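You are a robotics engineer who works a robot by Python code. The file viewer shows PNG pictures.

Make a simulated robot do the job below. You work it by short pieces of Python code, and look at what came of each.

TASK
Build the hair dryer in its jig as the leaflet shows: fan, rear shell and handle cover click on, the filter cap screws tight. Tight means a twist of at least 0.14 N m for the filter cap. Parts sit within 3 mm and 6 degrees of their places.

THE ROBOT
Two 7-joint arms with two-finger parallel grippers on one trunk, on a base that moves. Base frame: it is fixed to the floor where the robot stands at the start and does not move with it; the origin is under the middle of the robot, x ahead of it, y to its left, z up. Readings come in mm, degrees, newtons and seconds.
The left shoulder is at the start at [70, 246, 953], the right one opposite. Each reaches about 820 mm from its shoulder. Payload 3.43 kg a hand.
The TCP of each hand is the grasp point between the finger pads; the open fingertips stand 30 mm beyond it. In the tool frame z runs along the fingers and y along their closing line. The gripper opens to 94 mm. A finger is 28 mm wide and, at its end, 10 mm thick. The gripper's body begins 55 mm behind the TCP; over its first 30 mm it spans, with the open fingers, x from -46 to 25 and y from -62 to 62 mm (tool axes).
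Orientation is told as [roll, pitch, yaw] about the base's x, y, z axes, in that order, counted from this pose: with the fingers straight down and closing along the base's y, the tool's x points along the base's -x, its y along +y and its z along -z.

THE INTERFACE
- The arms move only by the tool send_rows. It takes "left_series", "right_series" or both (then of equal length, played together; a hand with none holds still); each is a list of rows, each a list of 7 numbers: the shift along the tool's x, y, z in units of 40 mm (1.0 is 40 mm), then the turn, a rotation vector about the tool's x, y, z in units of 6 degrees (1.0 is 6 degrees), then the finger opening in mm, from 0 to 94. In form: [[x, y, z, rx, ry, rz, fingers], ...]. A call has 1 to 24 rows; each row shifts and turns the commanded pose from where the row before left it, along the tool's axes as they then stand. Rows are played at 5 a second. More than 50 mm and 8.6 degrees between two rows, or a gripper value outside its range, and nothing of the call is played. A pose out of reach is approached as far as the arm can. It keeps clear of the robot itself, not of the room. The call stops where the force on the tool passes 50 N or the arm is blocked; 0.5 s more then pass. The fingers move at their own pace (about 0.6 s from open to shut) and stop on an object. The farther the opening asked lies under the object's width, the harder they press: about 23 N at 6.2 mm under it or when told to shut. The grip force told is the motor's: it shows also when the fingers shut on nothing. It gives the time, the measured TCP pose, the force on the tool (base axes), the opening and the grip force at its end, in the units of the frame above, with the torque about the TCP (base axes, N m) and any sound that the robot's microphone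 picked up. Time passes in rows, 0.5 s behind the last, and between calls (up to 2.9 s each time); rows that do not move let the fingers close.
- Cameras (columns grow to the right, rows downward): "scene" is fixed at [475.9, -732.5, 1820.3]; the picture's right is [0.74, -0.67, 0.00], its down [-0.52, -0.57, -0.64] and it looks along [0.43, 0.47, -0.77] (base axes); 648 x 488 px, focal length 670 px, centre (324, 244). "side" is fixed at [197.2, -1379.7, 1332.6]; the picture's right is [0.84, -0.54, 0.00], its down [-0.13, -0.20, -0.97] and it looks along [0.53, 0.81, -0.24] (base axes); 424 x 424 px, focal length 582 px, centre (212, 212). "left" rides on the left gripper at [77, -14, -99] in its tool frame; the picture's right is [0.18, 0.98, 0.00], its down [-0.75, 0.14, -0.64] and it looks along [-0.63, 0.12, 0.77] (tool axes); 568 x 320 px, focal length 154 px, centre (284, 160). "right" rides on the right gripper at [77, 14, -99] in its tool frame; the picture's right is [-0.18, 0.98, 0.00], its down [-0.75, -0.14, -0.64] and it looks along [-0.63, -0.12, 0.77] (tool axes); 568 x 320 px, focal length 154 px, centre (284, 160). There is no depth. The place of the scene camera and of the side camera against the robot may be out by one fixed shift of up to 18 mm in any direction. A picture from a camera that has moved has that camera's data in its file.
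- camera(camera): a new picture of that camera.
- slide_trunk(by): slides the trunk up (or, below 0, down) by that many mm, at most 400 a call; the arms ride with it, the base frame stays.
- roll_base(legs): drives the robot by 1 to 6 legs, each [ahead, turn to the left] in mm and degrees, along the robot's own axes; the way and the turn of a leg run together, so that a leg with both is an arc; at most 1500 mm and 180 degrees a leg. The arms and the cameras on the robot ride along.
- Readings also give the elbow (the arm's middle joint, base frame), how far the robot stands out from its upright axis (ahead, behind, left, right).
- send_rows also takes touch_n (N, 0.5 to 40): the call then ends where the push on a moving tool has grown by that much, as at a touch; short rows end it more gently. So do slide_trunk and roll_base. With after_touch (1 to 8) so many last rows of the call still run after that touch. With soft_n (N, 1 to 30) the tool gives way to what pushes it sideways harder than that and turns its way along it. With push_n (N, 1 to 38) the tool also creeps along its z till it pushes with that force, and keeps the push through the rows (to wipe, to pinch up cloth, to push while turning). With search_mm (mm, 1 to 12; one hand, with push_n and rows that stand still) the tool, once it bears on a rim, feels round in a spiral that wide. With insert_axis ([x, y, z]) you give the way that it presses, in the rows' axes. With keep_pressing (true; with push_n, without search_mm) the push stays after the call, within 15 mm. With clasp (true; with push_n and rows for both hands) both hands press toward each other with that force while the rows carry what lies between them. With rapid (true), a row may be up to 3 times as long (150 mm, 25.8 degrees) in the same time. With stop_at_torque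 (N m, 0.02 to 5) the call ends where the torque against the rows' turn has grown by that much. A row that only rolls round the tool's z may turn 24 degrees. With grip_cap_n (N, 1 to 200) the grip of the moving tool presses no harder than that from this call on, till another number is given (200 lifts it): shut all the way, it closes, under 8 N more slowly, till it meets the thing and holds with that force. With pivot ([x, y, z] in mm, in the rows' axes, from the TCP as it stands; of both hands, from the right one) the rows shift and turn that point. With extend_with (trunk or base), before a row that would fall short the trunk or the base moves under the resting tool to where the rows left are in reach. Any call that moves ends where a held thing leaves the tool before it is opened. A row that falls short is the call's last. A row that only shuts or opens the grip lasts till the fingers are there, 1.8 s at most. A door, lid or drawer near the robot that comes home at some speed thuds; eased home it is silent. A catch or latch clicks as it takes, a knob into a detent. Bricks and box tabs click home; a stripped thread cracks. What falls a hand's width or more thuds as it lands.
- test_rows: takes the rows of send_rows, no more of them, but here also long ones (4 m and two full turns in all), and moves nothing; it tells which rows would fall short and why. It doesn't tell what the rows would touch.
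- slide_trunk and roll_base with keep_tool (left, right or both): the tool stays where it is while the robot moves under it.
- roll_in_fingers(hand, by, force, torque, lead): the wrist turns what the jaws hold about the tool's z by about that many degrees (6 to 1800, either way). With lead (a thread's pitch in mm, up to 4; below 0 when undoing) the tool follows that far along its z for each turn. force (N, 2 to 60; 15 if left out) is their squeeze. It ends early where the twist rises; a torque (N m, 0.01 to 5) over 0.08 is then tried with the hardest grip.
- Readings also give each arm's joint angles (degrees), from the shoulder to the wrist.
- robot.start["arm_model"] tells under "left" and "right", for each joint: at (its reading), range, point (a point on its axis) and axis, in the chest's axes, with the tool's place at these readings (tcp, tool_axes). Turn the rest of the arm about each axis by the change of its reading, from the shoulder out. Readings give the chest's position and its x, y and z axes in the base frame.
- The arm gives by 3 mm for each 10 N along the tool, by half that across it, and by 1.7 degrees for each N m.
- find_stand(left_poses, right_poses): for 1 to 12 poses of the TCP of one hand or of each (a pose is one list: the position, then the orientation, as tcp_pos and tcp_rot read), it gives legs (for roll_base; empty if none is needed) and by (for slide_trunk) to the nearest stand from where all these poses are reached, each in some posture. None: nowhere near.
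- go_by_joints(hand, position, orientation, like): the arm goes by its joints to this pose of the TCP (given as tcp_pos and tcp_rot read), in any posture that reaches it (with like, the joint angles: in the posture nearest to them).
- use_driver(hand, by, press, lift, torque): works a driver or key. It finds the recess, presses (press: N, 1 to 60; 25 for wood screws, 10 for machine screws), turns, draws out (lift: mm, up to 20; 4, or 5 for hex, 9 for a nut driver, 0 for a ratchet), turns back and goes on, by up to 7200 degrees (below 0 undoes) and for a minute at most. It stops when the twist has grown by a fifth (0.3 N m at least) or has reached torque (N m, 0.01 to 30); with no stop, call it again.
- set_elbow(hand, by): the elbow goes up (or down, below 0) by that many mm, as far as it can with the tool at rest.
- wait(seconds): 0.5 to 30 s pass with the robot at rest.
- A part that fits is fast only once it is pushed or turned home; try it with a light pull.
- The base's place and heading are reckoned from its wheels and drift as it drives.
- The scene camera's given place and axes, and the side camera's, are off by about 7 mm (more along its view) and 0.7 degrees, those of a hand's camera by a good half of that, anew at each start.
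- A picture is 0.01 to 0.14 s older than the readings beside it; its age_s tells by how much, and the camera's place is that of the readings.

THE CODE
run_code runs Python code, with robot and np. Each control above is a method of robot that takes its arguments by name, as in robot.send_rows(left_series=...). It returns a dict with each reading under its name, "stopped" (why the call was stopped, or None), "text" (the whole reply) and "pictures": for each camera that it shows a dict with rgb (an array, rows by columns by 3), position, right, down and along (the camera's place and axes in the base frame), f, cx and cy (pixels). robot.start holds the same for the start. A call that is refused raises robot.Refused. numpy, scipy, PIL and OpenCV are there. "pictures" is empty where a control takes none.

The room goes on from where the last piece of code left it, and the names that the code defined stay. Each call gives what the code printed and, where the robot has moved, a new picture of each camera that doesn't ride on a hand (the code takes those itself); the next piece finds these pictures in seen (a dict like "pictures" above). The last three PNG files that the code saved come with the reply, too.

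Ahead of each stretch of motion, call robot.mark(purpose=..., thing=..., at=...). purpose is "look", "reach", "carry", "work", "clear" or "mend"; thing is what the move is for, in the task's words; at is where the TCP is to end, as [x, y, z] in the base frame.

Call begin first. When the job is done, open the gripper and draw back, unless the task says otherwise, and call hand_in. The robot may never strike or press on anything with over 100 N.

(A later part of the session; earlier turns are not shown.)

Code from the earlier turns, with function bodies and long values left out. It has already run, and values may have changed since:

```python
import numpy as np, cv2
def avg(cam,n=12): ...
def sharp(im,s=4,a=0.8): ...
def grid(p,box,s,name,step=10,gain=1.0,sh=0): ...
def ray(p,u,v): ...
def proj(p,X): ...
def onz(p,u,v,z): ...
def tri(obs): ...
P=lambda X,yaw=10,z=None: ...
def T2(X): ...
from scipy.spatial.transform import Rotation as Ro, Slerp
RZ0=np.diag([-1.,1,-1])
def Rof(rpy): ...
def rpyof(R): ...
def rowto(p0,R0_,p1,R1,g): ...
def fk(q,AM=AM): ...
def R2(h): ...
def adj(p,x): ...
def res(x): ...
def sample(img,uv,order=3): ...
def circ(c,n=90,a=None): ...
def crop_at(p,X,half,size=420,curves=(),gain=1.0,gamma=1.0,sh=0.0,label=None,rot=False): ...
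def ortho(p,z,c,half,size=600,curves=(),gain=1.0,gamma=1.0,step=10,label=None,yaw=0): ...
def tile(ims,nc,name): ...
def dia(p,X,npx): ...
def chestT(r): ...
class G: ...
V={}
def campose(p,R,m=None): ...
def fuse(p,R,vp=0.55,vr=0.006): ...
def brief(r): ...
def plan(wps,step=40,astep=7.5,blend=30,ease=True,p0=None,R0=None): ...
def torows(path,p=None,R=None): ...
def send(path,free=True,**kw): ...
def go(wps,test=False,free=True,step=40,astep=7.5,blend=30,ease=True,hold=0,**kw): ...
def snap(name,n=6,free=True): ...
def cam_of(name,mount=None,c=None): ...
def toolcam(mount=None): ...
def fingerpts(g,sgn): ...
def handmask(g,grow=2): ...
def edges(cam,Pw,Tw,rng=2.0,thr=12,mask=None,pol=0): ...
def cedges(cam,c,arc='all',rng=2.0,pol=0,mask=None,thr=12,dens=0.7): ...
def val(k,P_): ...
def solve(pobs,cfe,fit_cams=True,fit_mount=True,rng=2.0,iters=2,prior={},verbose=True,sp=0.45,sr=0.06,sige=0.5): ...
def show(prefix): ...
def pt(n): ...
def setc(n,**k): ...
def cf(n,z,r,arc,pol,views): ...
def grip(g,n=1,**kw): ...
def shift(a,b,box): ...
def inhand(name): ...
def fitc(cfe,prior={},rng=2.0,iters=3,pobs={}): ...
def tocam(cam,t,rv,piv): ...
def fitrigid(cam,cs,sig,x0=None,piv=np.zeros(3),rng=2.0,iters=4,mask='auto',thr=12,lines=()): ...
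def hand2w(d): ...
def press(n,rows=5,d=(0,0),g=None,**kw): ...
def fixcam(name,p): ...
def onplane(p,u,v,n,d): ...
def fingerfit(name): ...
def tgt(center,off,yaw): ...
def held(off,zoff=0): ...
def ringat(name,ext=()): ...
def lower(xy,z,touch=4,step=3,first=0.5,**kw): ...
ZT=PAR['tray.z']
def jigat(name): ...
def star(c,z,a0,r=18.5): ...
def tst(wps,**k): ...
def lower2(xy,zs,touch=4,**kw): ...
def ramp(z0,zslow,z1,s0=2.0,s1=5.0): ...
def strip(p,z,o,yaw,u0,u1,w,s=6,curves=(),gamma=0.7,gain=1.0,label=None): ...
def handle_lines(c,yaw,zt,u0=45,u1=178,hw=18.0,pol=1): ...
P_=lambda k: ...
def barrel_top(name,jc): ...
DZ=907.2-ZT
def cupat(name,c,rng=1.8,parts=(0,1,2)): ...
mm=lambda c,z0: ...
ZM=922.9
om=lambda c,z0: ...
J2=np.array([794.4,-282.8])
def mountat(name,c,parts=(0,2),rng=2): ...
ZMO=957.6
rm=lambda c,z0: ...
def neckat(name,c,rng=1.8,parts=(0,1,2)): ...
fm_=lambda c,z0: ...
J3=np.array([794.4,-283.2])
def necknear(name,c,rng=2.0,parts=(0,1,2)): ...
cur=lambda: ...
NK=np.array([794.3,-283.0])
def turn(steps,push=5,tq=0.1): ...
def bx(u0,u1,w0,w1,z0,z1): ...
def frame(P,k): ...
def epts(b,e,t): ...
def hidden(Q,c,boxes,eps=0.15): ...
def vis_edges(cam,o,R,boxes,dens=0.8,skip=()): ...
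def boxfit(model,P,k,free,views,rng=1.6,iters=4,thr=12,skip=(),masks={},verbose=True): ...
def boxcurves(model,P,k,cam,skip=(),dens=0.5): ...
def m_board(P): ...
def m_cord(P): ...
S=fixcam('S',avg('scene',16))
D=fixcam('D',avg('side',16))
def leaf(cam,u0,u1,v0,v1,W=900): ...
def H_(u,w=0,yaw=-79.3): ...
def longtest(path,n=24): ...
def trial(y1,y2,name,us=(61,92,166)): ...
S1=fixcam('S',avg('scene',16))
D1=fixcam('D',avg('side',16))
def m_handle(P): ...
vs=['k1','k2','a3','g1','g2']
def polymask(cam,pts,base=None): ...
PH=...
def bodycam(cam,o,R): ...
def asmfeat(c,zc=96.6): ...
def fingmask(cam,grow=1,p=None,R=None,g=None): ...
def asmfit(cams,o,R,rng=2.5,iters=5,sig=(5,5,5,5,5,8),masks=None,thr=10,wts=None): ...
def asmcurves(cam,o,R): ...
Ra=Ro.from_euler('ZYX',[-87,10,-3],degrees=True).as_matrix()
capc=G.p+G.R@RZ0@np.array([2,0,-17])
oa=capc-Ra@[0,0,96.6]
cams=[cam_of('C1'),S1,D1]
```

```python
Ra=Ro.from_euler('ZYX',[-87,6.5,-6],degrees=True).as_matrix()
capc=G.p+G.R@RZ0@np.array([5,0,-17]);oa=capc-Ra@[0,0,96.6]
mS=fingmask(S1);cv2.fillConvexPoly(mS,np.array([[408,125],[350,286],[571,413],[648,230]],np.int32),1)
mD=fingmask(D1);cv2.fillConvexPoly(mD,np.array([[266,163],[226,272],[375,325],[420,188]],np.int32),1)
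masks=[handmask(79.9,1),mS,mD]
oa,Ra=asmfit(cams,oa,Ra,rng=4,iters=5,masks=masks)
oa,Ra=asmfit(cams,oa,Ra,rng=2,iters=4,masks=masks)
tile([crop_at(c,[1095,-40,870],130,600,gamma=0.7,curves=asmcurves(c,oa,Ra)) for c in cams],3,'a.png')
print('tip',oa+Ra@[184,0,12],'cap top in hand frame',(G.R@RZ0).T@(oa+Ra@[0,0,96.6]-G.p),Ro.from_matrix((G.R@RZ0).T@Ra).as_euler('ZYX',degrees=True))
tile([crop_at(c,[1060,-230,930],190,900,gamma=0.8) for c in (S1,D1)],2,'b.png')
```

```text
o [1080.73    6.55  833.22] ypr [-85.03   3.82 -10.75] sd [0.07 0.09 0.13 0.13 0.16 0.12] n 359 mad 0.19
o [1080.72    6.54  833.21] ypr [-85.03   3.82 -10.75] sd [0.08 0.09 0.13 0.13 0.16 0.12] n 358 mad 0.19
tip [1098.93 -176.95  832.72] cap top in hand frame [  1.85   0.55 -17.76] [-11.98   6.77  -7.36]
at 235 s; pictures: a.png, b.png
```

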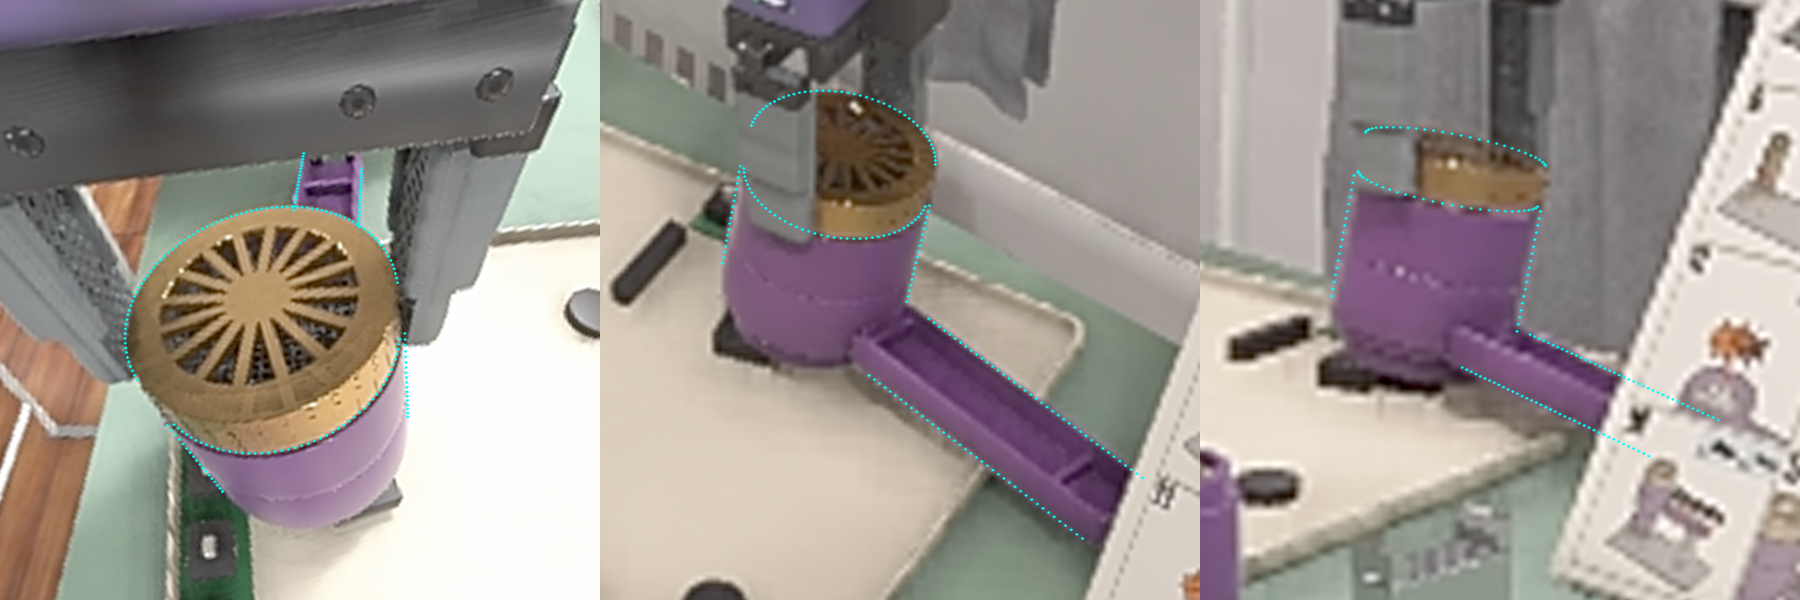

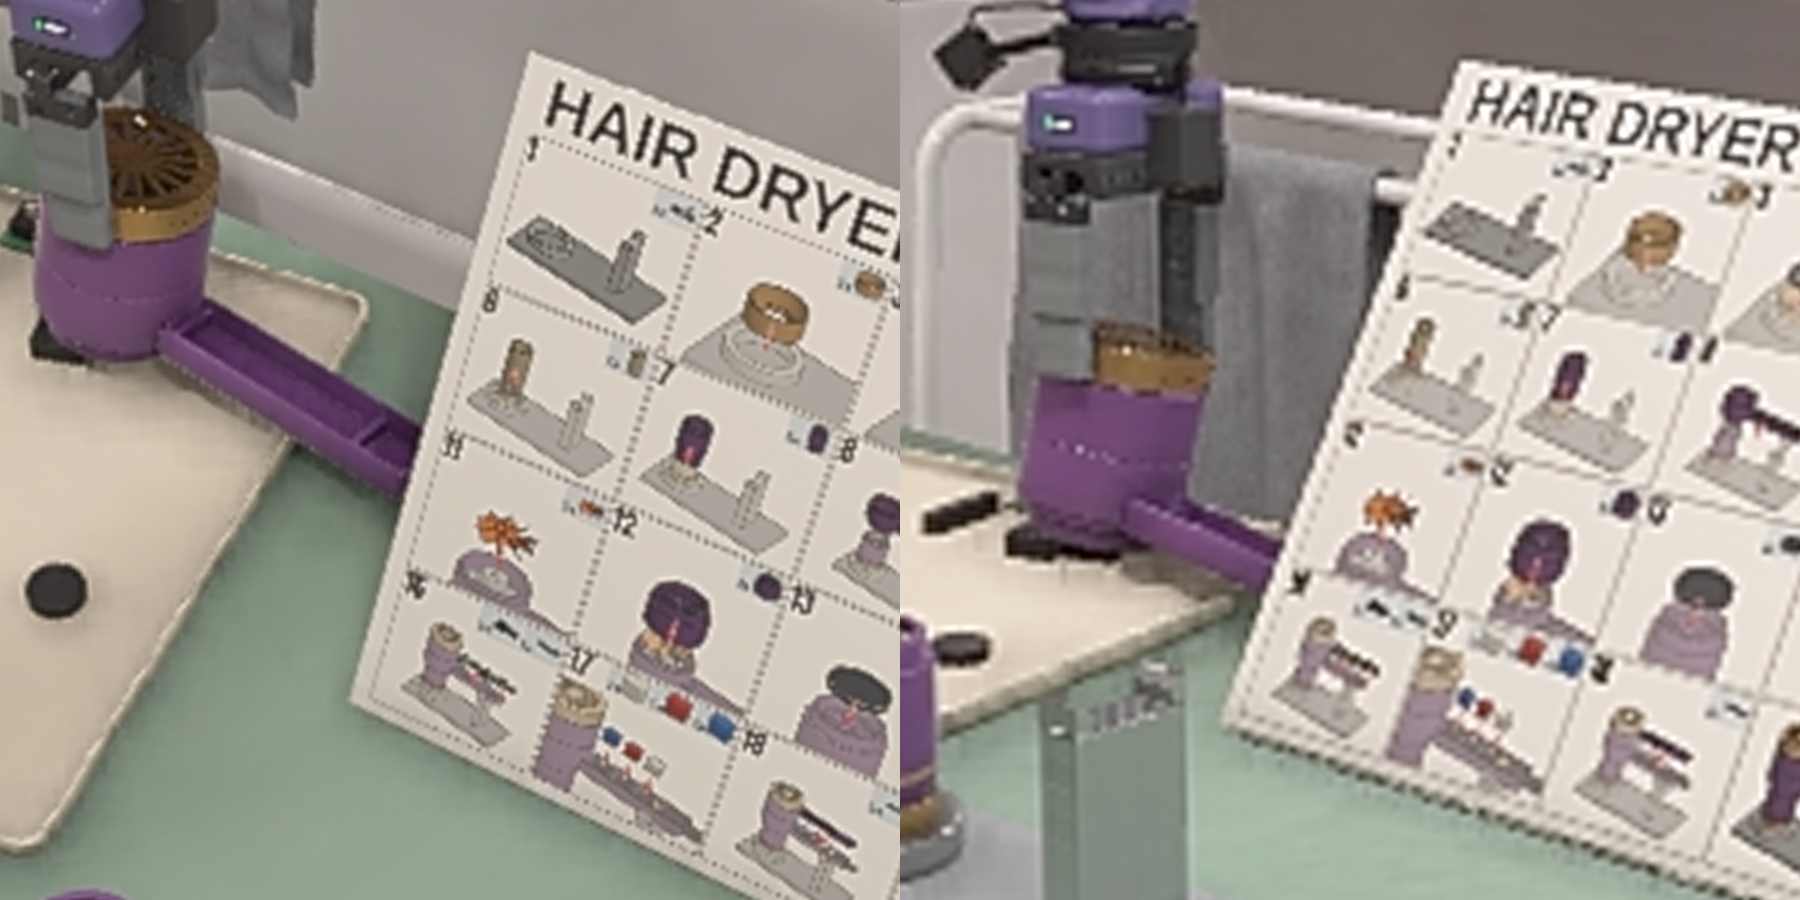

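```python
robot.mark(purpose='mend',thing='hair dryer body with rear shell and filter cap',at=[1095.0,8.0,981.0])
G.g=0
p0=G.p.copy()
r=send([(p0+d,G.R.copy(),0) for d in np.array([[0,0,2],[0,0,6],[0,0,12],[-1,1,20],[-3,2,28],[-4,3,33],[-4,3,35],[-4,3,35]])])
snap('C2')
S2=fixcam('S',avg('scene',12));D2=fixcam('D',avg('side',12))
def fitheld(name,Sx,Dx,o,R,rng=4,zc=None):
    cams=[cam_of(name),Sx,Dx]
    mS=fingmask(Sx);cv2.fillConvexPoly(mS,np.array([[408,125],[350,286],[571,413],[648,230]],np.int32),1) if o[0]>950 else None
    mD=fingmask(Dx);cv2.fillConvexPoly(mD,np.array([[266,163],[226,272],[375,325],[420,188]],np.int32),1) if o[0]>950 else None
    masks=[handmask(V[name]['g'],1),mS,mD]
    o,R=asmfit(cams,o,R,rng=rng,iters=5,masks=masks);o,R=asmfit(cams,o,R,rng=1.8,iters=4,masks=masks)
    Hh=G.R@RZ0;print('in hand: cap top',(Hh.T@(o+R@[0,0,96.6]-G.p)).round(2),'ypr',Ro.from_matrix(Hh.T@R).as_euler('ZYX',degrees=True).round(2))
    tile([crop_at(c,o+R@[45,0,40],130,600,gamma=0.7,curves=asmcurves(c,o,R)) for c in cams],3,'a.png')
    return o,R
ob,Rb=fitheld('C2',S2,D2,oa+G.p-p0,Ra)
```

```text
t 236.9 stop None | tcp [1095.9, 5.5, 977.7] [-3.6, -1.9, -72.7] | est [1095.4    6.7  979.6] [ -3.8   -2.07 -72.67] | F [0.0, 0.6, -2.4] T [0.04, -0.02, 0.01] | w 79.7 gf 22.2 | q [149.3, 83.2, 38.0, 45.4, -42.8, -125.8, -7.8] elb [785.9, 101.0, 1115.2] chest 1083.3
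  >> left joints allow a turn about the tool's z of: [160.0, -210.0]
  >> stops so far: 1, the hardest at 58 N
C2 cam-based tcp [1096.1    6.4  977. ] [ -3.53  -1.7  -72.69] est [1095.6    6.6  978.9]
o [1077.88   10.2   866.42] ypr [-85.57   4.59 -10.17] sd [0.08 0.1  0.14 0.13 0.16 0.11] n 379 mad 0.27
o [1077.89   10.16  866.39] ypr [-85.57   4.58 -10.17] sd [0.08 0.1  0.14 0.13 0.16 0.11] n 379 mad 0.27
in hand: cap top [  1.97   0.26 -17.85] ypr [-12.49   7.32  -6.95]
at 237 s; pictures: scene, side, a.png
```

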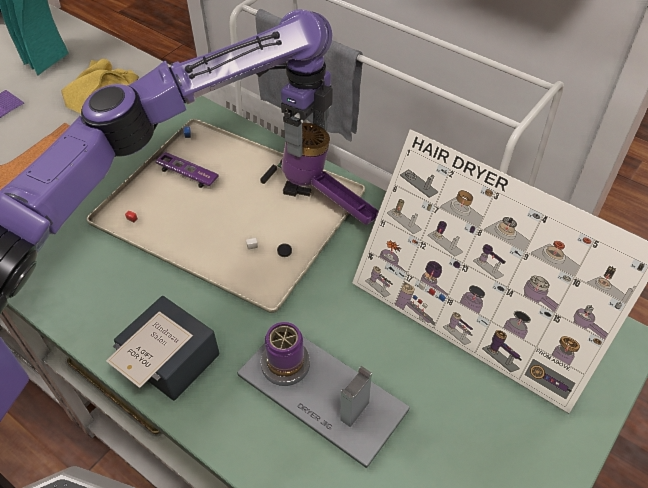

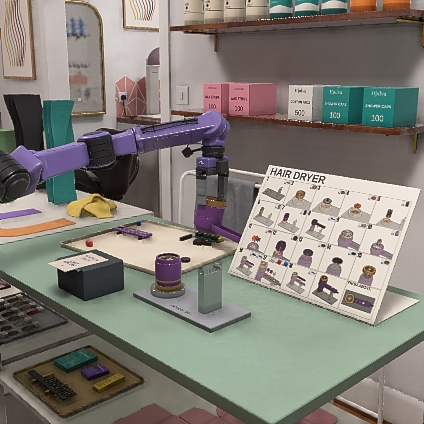

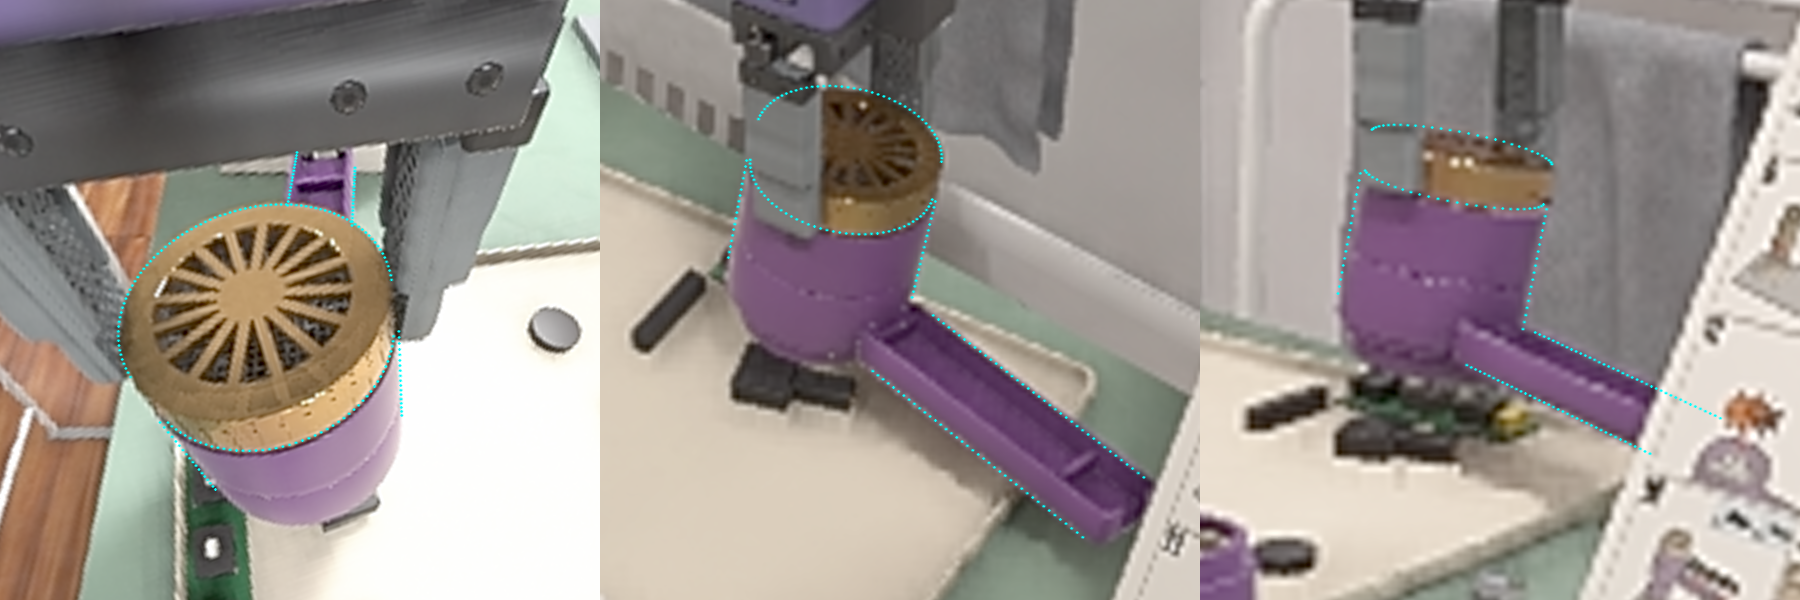

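```python
def relpose(o,R): return G.R.T@(o-G.p),G.R.T@R
orel,Rrel=relpose(ob,Rb)
def handfor(o,yaw,pit=0,rol=0):
    Rh=Ro.from_euler('ZYX',[yaw,pit,rol],degrees=True).as_matrix()@Rrel.T
    return np.asarray(o,float)-Rh@orel,Rh
W=[handfor([1010,15,915],-81,1,-3),handfor([885,-45,945],-79),handfor([805,-225,945],-78.9),handfor([794.4,-282.8,943],-78.9),handfor([794.4,-282.8,923],-78.9)]
wps=[(p,R,0) for p,R in W]
print([(p.round(1),rpyof(R).round(1)) for p,R in W])
print(tst(wps+[(*handfor([794.4,-282.8,905],-78.9),0)],step=28,blend=30))
robot.mark(purpose='mend',thing='hair dryer body with rear shell and filter cap',at=[float(v) for v in handfor([794.4,-282.8,907.2],-78.9)[0]])
r=go(wps,test=True,step=28,blend=30,hold=2)
if r:
    snap('C3')
    S3=fixcam('S',avg('scene',12));D3=fixcam('D',avg('side',12))
    oc,Rc=fitheld('C3',S3,D3,G.p+G.R@orel,G.R@Rrel,rng=3)
```

```text
[(array([1012.8,   17.6, 1028.9]), array([  2.5,  -7. , -68.9])), (array([ 881.5,  -41.5, 1058.9]), array([  5.3,  -8.6, -67.3])), (array([ 801.5, -221.5, 1058.9]), array([  5.3,  -8.6, -67.2])), (array([ 790.9, -279.3, 1056.9]), array([  5.3,  -8.6, -67.2])), (array([ 790.9, -279.3, 1036.9]), array([  5.3,  -8.6, -67.2]))]
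every row is in reach
t 241.6 stop None | tcp [789.5, -278.9, 1035.7] [5.4, -8.4, -67.2] | est [ 790.2 -279.1 1036.3] [  5.3   -8.55 -67.23] | F [-0.5, 0.2, -2.6] T [0.07, 0.01, 0.03] | w 79.7 gf 21.9 | q [93.8, 75.7, 109.9, 114.7, -37.3, -135.9, 83.1] elb [798.7, 49.9, 1097.8] chest 1083.3
  >> left joints allow a turn about the tool's z of: [270.0, -90.0]
  >> stops so far: 1, the hardest at 58 N
C3 cam-based tcp [ 788.8 -279.  1036.3] [  5.24  -8.28 -67.18] est [ 789.7 -279.1 1036.3]
o [ 791.22 -282.9   922.52] ypr [-78.07   0.11  -1.15] sd [0.09 0.09 0.12 0.11 0.16 0.1 ] n 396 mad 0.32
o [ 791.21 -282.91  922.52] ypr [-78.06   0.11  -1.16] sd [0.09 0.09 0.12 0.11 0.16 0.09] n 398 mad 0.32
in hand: cap top [  2.07   0.14 -17.77] ypr [-11.68   7.42  -8.  ]
at 242 s; pictures: scene, side, a.png
```

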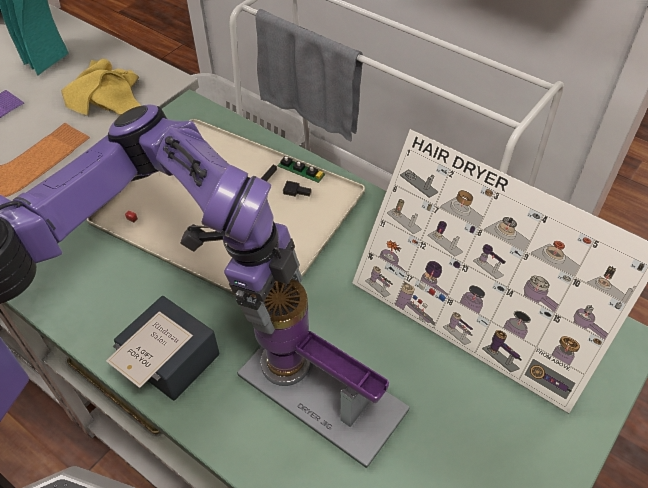

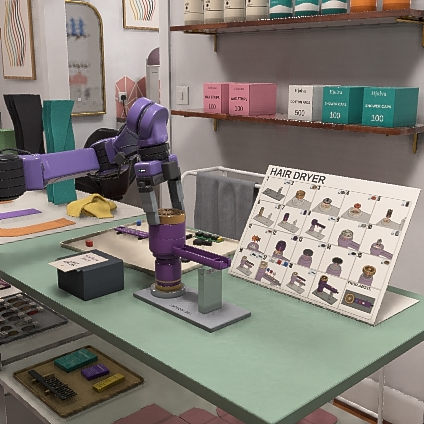

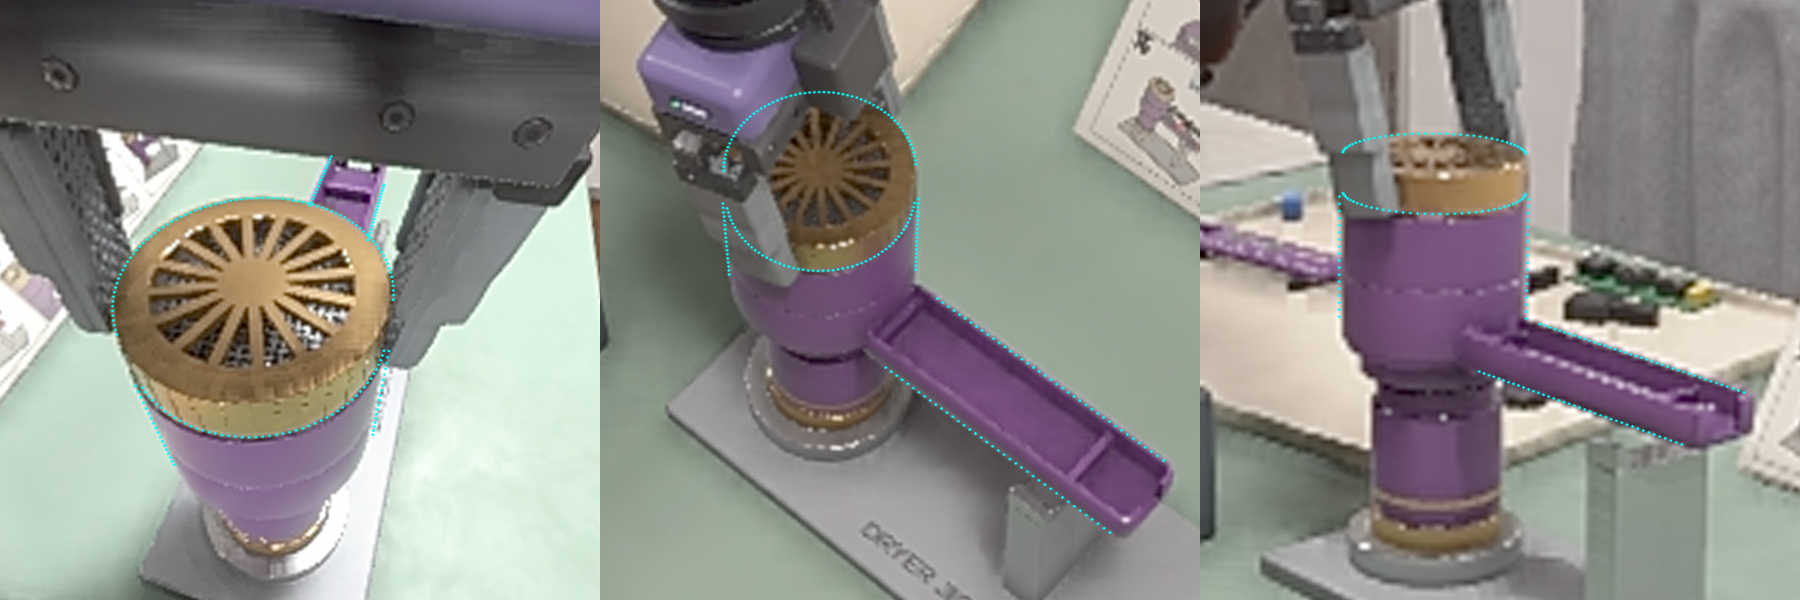

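```python
pB,RB8=V['B8']['tcp']
mk=[fingmask(S,p=pB,R=RB8,g=79),fingmask(D,p=pB,R=RB8,g=79)]
R0a=Ro.from_euler('Z',-79.4,degrees=True).as_matrix()
print('seated before, S+D:');o_ref,R_ref=asmfit([S,D],[794.3,-283,907.2],R0a,rng=2,masks=mk)
print('seated before, +hand:');o_ref2,R_ref2=asmfit([cam_of('B8'),S,D],[794.3,-283,907.2],R0a,rng=2,masks=[handmask(79,1)]+mk)
print('now S+D');o_n,R_n=asmfit([S3,D3],oc,Rc,rng=2,masks=[fingmask(S3),fingmask(D3)])
# barrel top and jig ring in the scene picture with the head off
for nm,cam in(('S1',S1),('S2',S2),('D1',D1),('D2',D2)):
    x,cv=fitrigid(cam,[((794.4,-282.5,916,26.55),'far',0),((794.4,-282.5,916,22.6),'far',0),((794.4,-282.5,916,22.6),'near',0)],[2,2,1.5,0,0,0],rng=1.5,mask=None)
cam=cam_of('l4');x,cv=fitrigid(cam,[((794.4,-282.5,916,26.55),'far',0),((794.4,-282.5,916,22.6),'far',0),((794.4,-282.5,916,22.6),'near',0)],[2,2,2,0,0,0],rng=2)
tile([crop_at(c,[*NK,900],60,600,gamma=0.7) for c in (D,D1,D3)]+[crop_at(c,[*NK,900],60,600,gamma=0.7) for c in (S,S1,S3)],3,'a.png')
```

```text
seated before, S+D:
o [ 794.56 -282.59  906.05] ypr [-79.97  -0.46   0.12] sd [0.15 0.25 0.25 0.15 0.21 0.13] n 302 mad 0.32
seated before, +hand:
o [ 794.85 -282.1   906.27] ypr [-80.08  -0.34   0.46] sd [0.08 0.09 0.11 0.11 0.17 0.1 ] n 411 mad 0.3
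now S+D
o [ 792.18 -282.3   921.15] ypr [-78.39  -0.34  -0.47] sd [0.17 0.25 0.28 0.15 0.23 0.13] n 273 mad 0.27
pose [-0.19  0.54 -1.03 -0.    0.    0.  ] sd [0.5  0.71 1.3  0.   0.   0.  ] n [35, 20, 25] med [0.06, 0.21, 0.58] mad 0.21
pose [-0.15  0.55 -1.07 -0.    0.    0.  ] sd [0.5  0.71 1.3  0.   0.   0.  ] n [35, 20, 26] med [0.06, 0.21, 0.6] mad 0.21
pose [-1.04  0.46 -0.32 -0.   -0.    0.  ] sd [0.92 1.63 0.62 0.   0.   0.  ] n [25, 21, 19] med [0.35, -0.33, 0.2] mad 0.36
pose [-1.04  0.45 -0.33 -0.   -0.    0.  ] sd [0.92 1.63 0.62 0.   0.   0.  ] n [25, 21, 19] med [0.35, -0.33, 0.21] mad 0.36
pose [ 0.07  0.15  0.45 -0.    0.    0.  ] sd [0.18 0.08 0.21 0.   0.   0.  ] n [68, 62, 38] med [-0.02, -0.04, 0.1] mad 0.13
at 242 s; pictures: a.png
```

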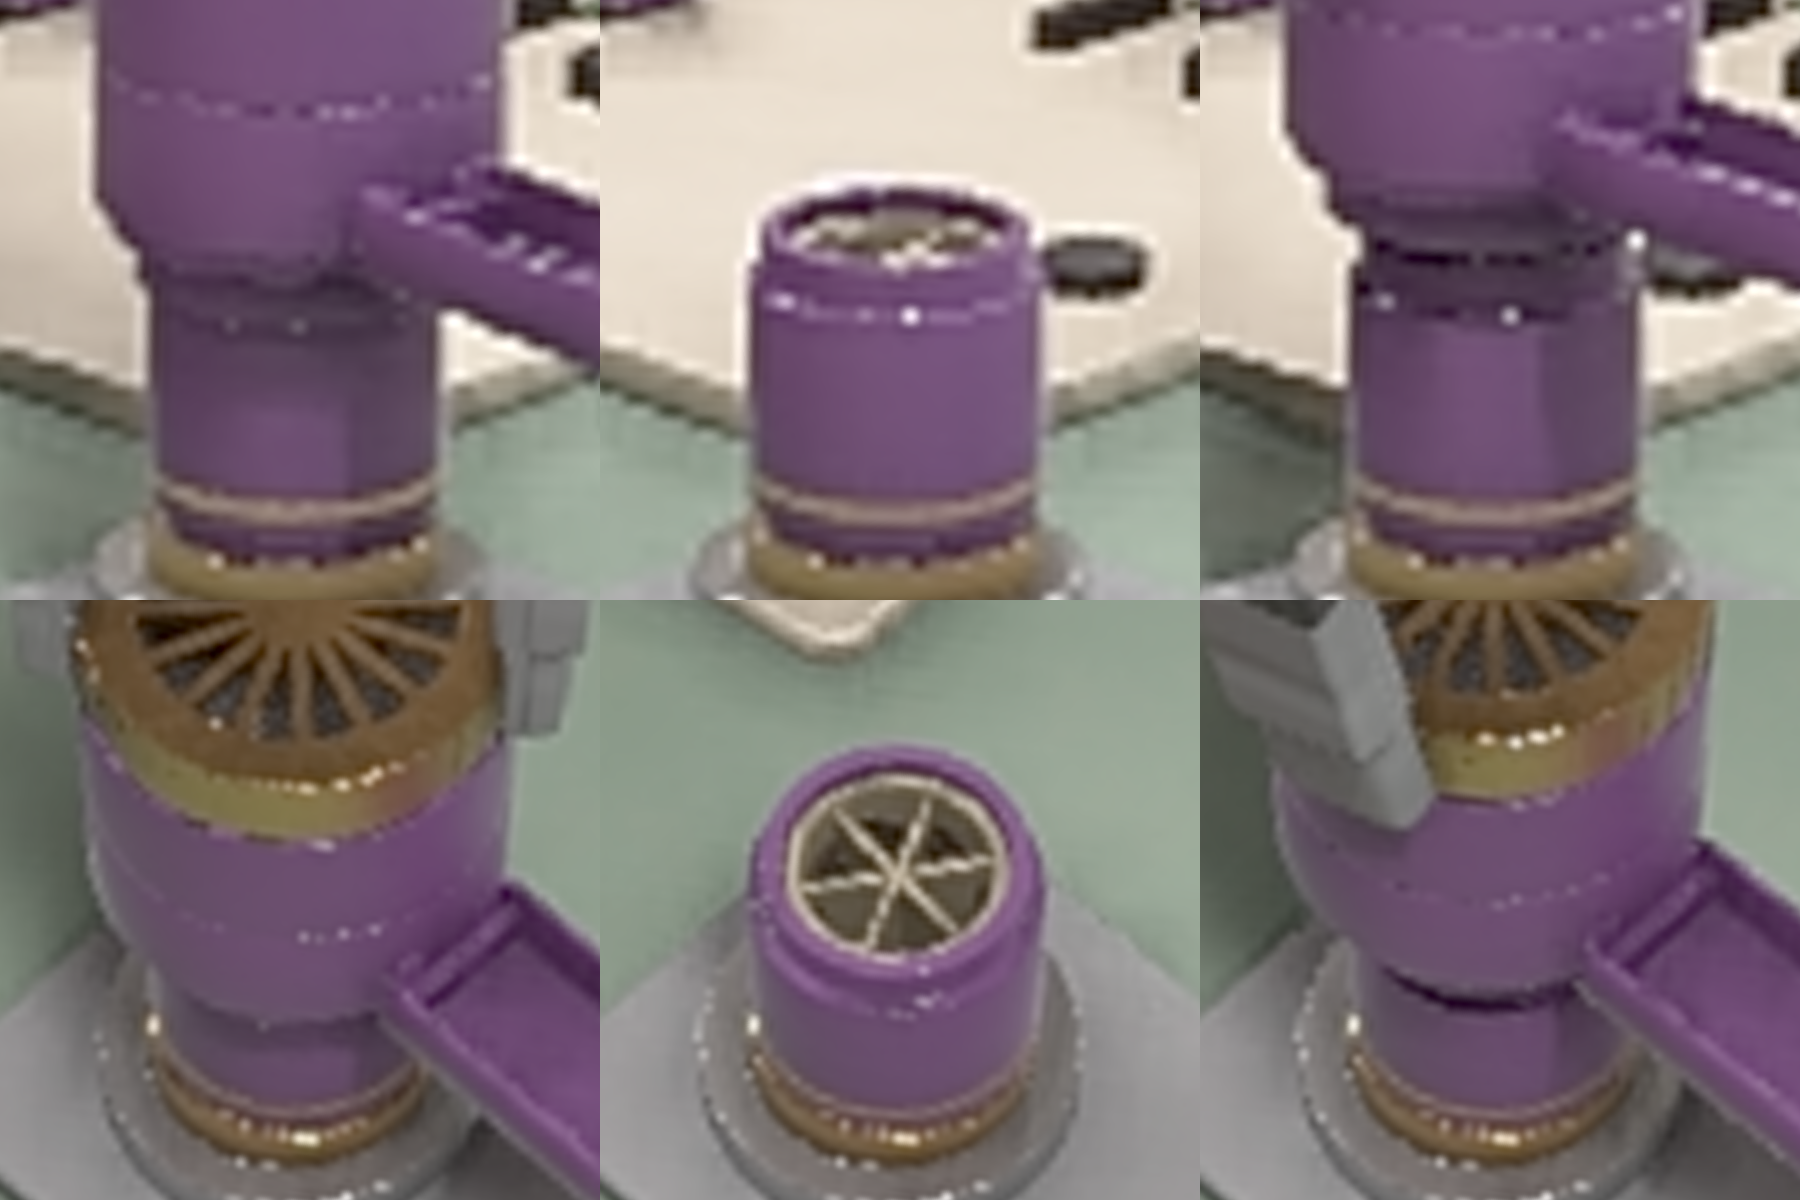

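```python
orel,Rrel=relpose(o_n,R_n)
tg=np.array([795.0,-282.9])
path=[(*handfor([793.6,-282.6,920.6],-78.7,-0.38,-0.15),0)]+[(*handfor([*tg,z],-79.1,-0.42,0.12),0) for z in [919.8,918.5,917,915.5,914,912.5,911,909.5,908,906.5,905.5,904.5,903.5]]
r=send(path,touch_n=4.5,free=False)
snap('C4',free=False)
S4=fixcam('S',avg('scene',12));D4=fixcam('D',avg('side',12))
o_n,R_n=asmfit([S4,D4],G.p+G.R@orel,G.R@Rrel,rng=2.5,masks=[fingmask(S4),fingmask(D4)])
tile([crop_at(c,[*NK,900],60,600,gamma=0.7) for c in (D,D4)]+[crop_at(D4,[*H_(140),920],60,600,gamma=0.7)]+[crop_at(c,[*NK,900],60,600,gamma=0.7) for c in (S,S4)]+[crop_at(S4,[*H_(140),920],60,600,gamma=0.7)],3,'a.png')
```

```text
t 243.6 stop stopped in row 7 (left hand): the force on the tool changed by as much as was asked; the commanded pose now lies on the row's line, as far along as the tool got | tcp [791.3, -280.9, 1031.2] [6.0, -8.6, -68.0] | est [ 791.3 -280.9 1031.2] [  6.   -8.6 -68. ] | F [0.4, 0.5, -1.1] T [0.05, 0.0, -0.03] | w 79.7 gf 21.8 | q [93.2, 75.6, 109.6, 114.8, -39.3, -134.7, 81.3] elb [796.6, 53.7, 1098.4] chest 1083.2
  >> left joints allow a turn about the tool's z of: [270.0, -90.0]
  >> stops so far: 1, the hardest at 58 N
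  >> stopped in row 7 (left hand): the force on the tool changed by as much as was asked; the commanded pose now lies on the row's line, as far along as the tool got
C4 cam-based tcp [ 790.5 -280.4 1030.3] [  5.91  -8.52 -68.01] est [ 791.3 -280.9 1031.2]
o [ 795.35 -283.45  916.48] ypr [-78.96   0.29   0.14] sd [0.18 0.24 0.28 0.15 0.23 0.13] n 270 mad 0.24
at 244 s; pictures: scene, side, a.png
```

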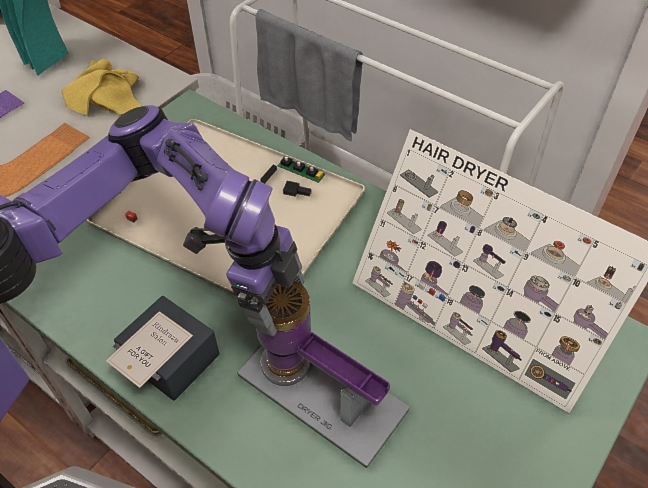

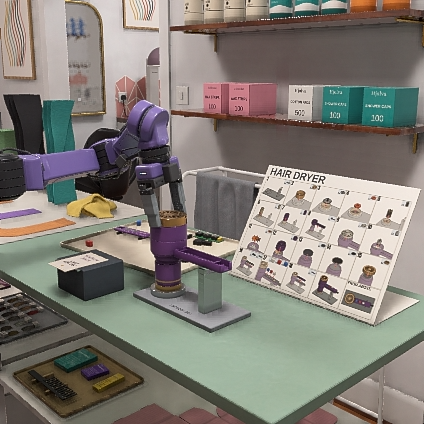

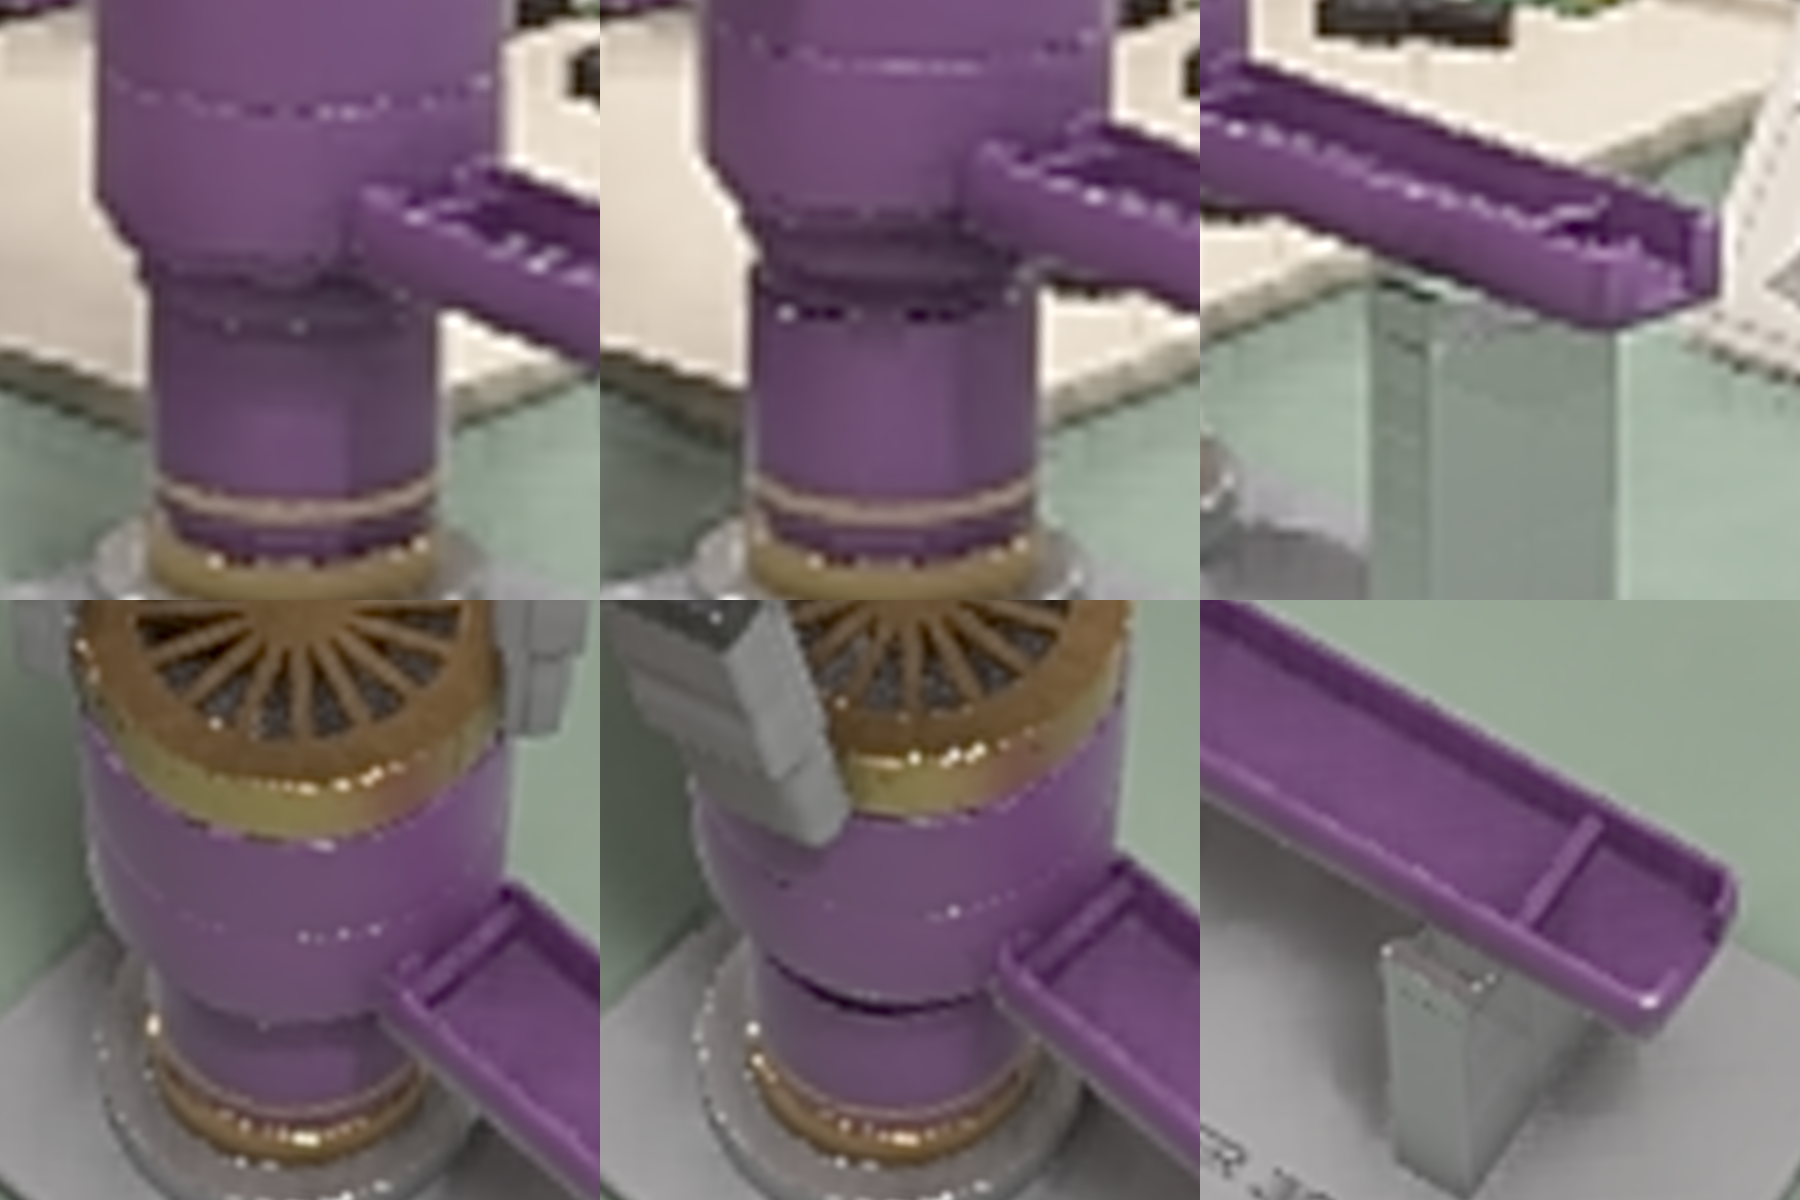

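```python
orel,Rrel=relpose(o_n,R_n)
tg=np.array([794.6,-282.65])
path=[(*handfor([*tg,z],-79.1,0.0,0.12),0) for z in [917,916.8,915.8,914.5,913,911.5,910,908.5,907,906,905,904,903]]
r=send(path,touch_n=4.5,free=False)
snap('C5',free=False)
S4=fixcam('S',avg('scene',12));D4=fixcam('D',avg('side',12))
o_n,R_n=asmfit([S4,D4],G.p+G.R@orel,G.R@Rrel,rng=2.5,masks=[fingmask(S4),fingmask(D4)])
tile([crop_at(c,[*NK,900],60,600,gamma=0.7) for c in (D,D4)]+[crop_at(D4,[*H_(140),920],60,600,gamma=0.7)]+[crop_at(c,[*NK,900],60,600,gamma=0.7) for c in (S,S4)]+[crop_at(S4,[*H_(140),920],60,600,gamma=0.7)],3,'a.png')
```

```text
t 246.7 stop stopped in row 13 (left hand): the force on the tool changed by as much as was asked; the commanded pose now lies on the row's line, as far along as the tool got | tcp [790.3, -278.2, 1021.6] [5.6, -8.9, -68.4] | est [ 790.3 -278.2 1021.6] [  5.6  -8.9 -68.4] | F [0.5, -1.0, -2.5] T [0.01, 0.08, -0.09] | w 79.7 gf 21.9 | q [92.1, 77.0, 109.4, 116.2, -41.8, -131.4, 79.0] elb [797.8, 59.4, 1094.9] chest 1083.2
  >> left joints allow a turn about the tool's z of: [260.0, -90.0]
  >> stops so far: 1, the hardest at 58 N
  >> stopped in row 13 (left hand): the force on the tool changed by as much as was asked; the commanded pose now lies on the row's line, as far along as the tool got
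C5 cam-based tcp [ 790.2 -277.9 1021.6] [  5.6   -8.9  -68.12] est [ 790.3 -278.2 1021.6]
o [ 794.07 -282.67  906.85] ypr [-79.56  -0.26  -0.11] sd [0.17 0.22 0.27 0.15 0.23 0.14] n 272 mad 0.25
at 247 s; pictures: scene, side, a.png
```

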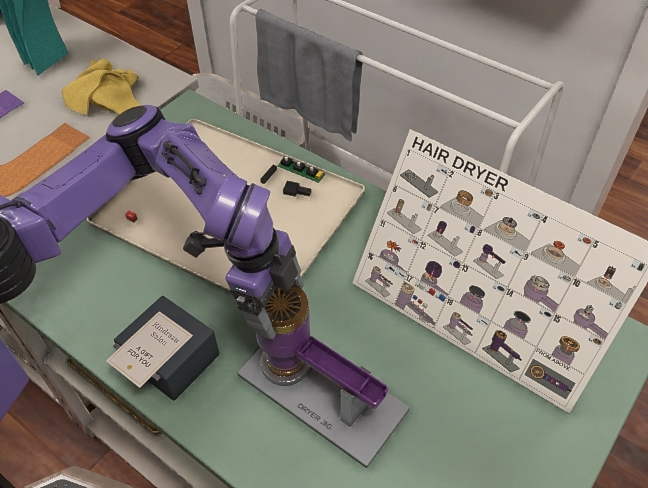

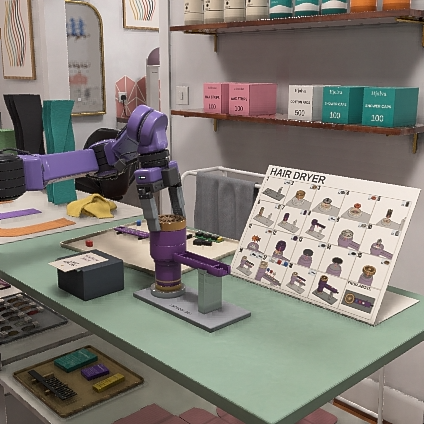

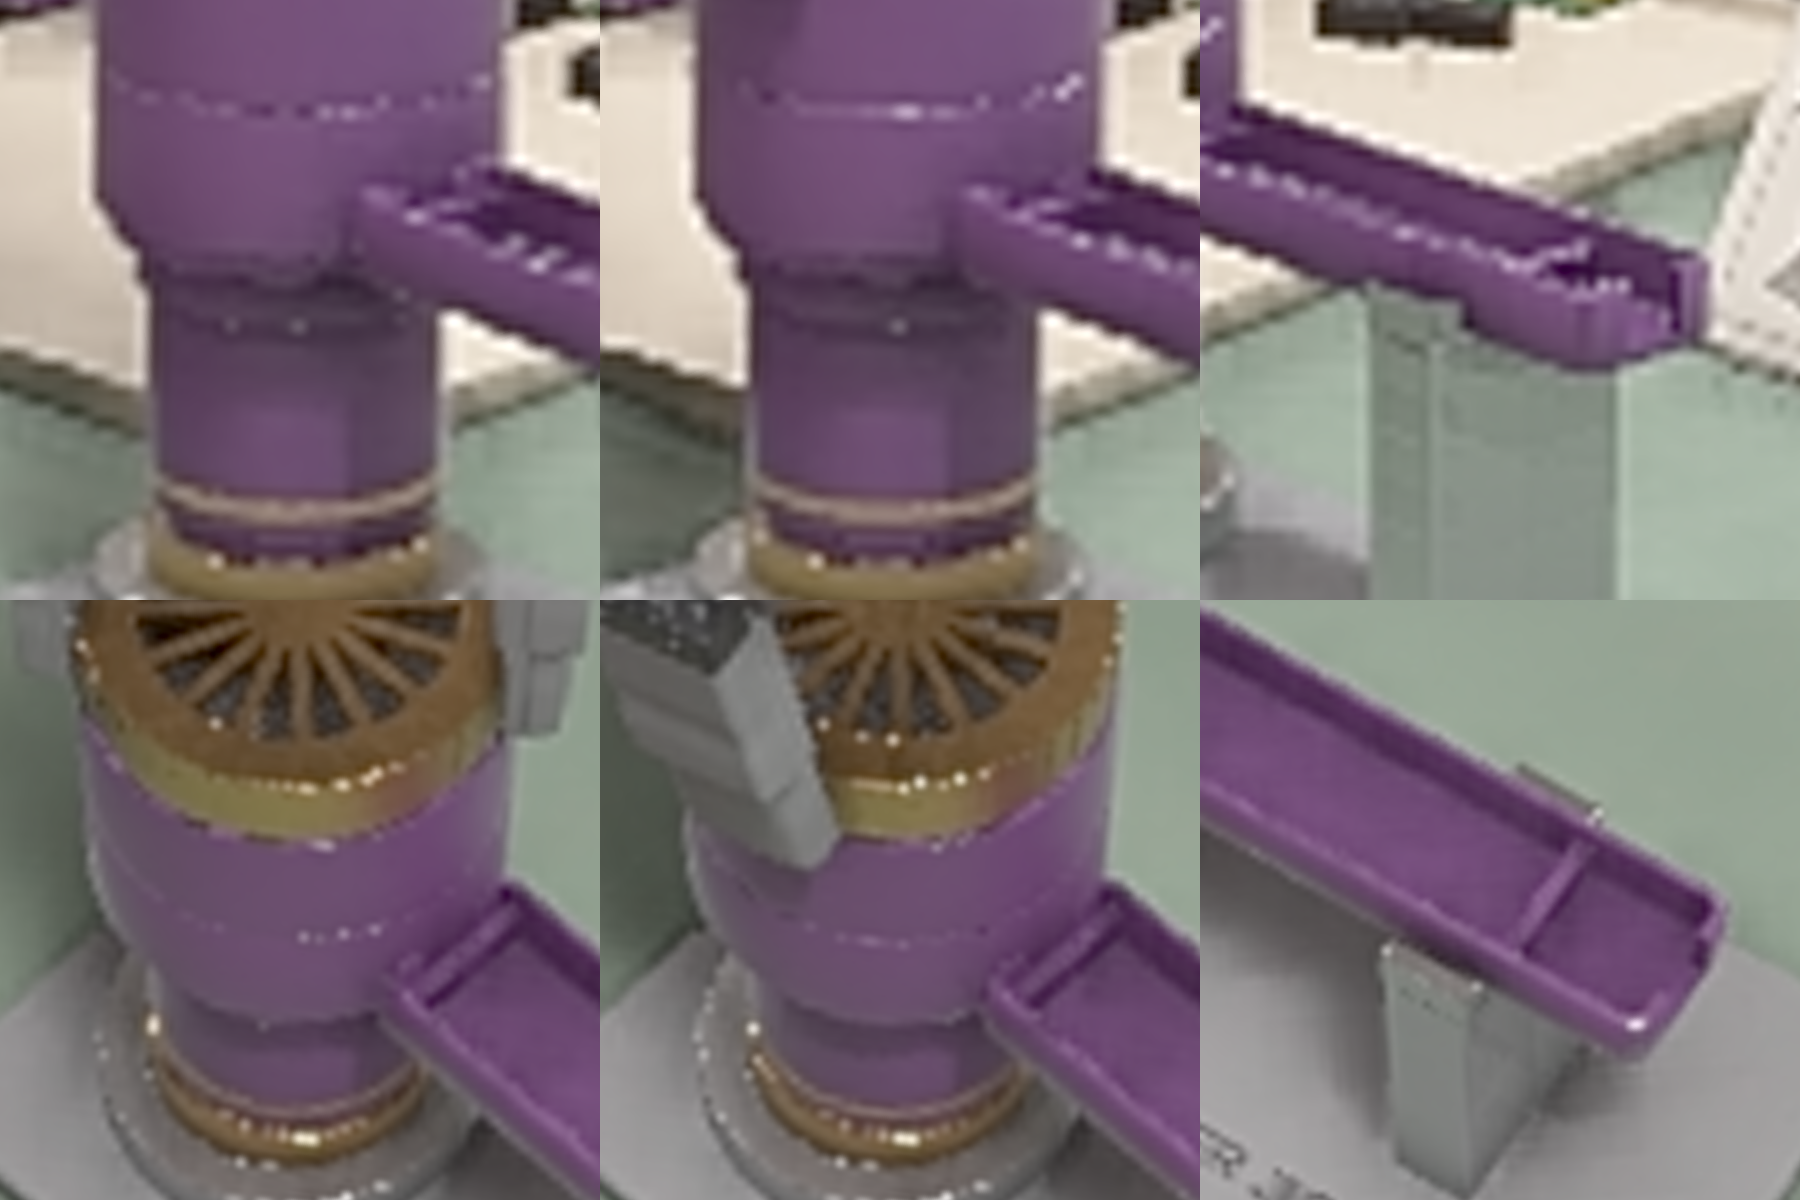

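```python
robot.mark(purpose='mend',thing='filter cap',at=[794.3,-282.8,1022.3])
send([(G.p.copy(),G.R.copy(),93)],free=False)
assert G.r['left_gripper_width']>90
r=go([([794.3,-282.8,1022.5],[0,0,-12],93)],test=True,astep=8.2,hold=1)
snap('C6')
cam=cam_of('C6')
x,cv=fitrigid(cam,[((*NK,1003.6,40.3),'far',0),((*NK,986.6,40.3),'near',0),((*NK,1003.6,30.3),'near',0)],[2,2,1,0,0,0],rng=2.0)
print(NK+x[:2],G.p)
D4=fixcam('D',avg('side',8))
tile([crop_at(cam,[*NK,995],55,600,curves=cv),crop_at(D4,[*NK,960],90,600,gamma=0.7),ortho(cam,996,NK,38,600,gamma=0.5)],3,'b.png')
```

```text
t 247.5 stop None | tcp [790.8, -278.1, 1021.5] [5.8, -9.0, -68.2] | est [ 790.3 -278.2 1021.6] [  5.6  -8.9 -68.4] | F [0.1, -0.5, 0.6] T [0.0, -0.02, 0.01] | w 92.7 gf 0.0 | q [92.0, 77.0, 109.3, 116.1, -41.9, -131.3, 78.9] elb [797.8, 59.4, 1094.9] chest 1082.3
  >> left joints allow a turn about the tool's z of: [260.0, -90.0]
  >> stops so far: 1, the hardest at 58 N
t 249.7 stop None | tcp [794.8, -284.0, 1020.8] [0.0, -0.1, -11.8] | est [ 794.6 -283.4 1021.6] [  0.    -0.05 -11.89] | F [-0.6, 0.3, 0.6] T [-0.01, 0.02, 0.03] | w 92.7 gf 0.1 | q [103.9, 72.5, 95.8, 106.3, -29.2, -136.4, 135.7] elb [796.6, 36.5, 1111.4] chest 1079.5
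  >> left joints allow a turn about the tool's z of: [330.0, -40.0]
  >> stops so far: 1, the hardest at 58 N
C6 cam-based tcp [ 794.3 -283.3 1021.4] [  0.09  -0.11 -11.79] est [ 794.5 -283.4 1021.5]
pose [-0.76  0.75 -0.03 -0.    0.    0.  ] sd [0.11 0.08 0.18 0.   0.   0.  ] n [70, 28, 43] med [0.03, -0.3, 0.72] mad 0.33
[ 793.54 -282.25] [ 794.48 -283.39 1021.53]
at 250 s; pictures: scene, side, b.png
```

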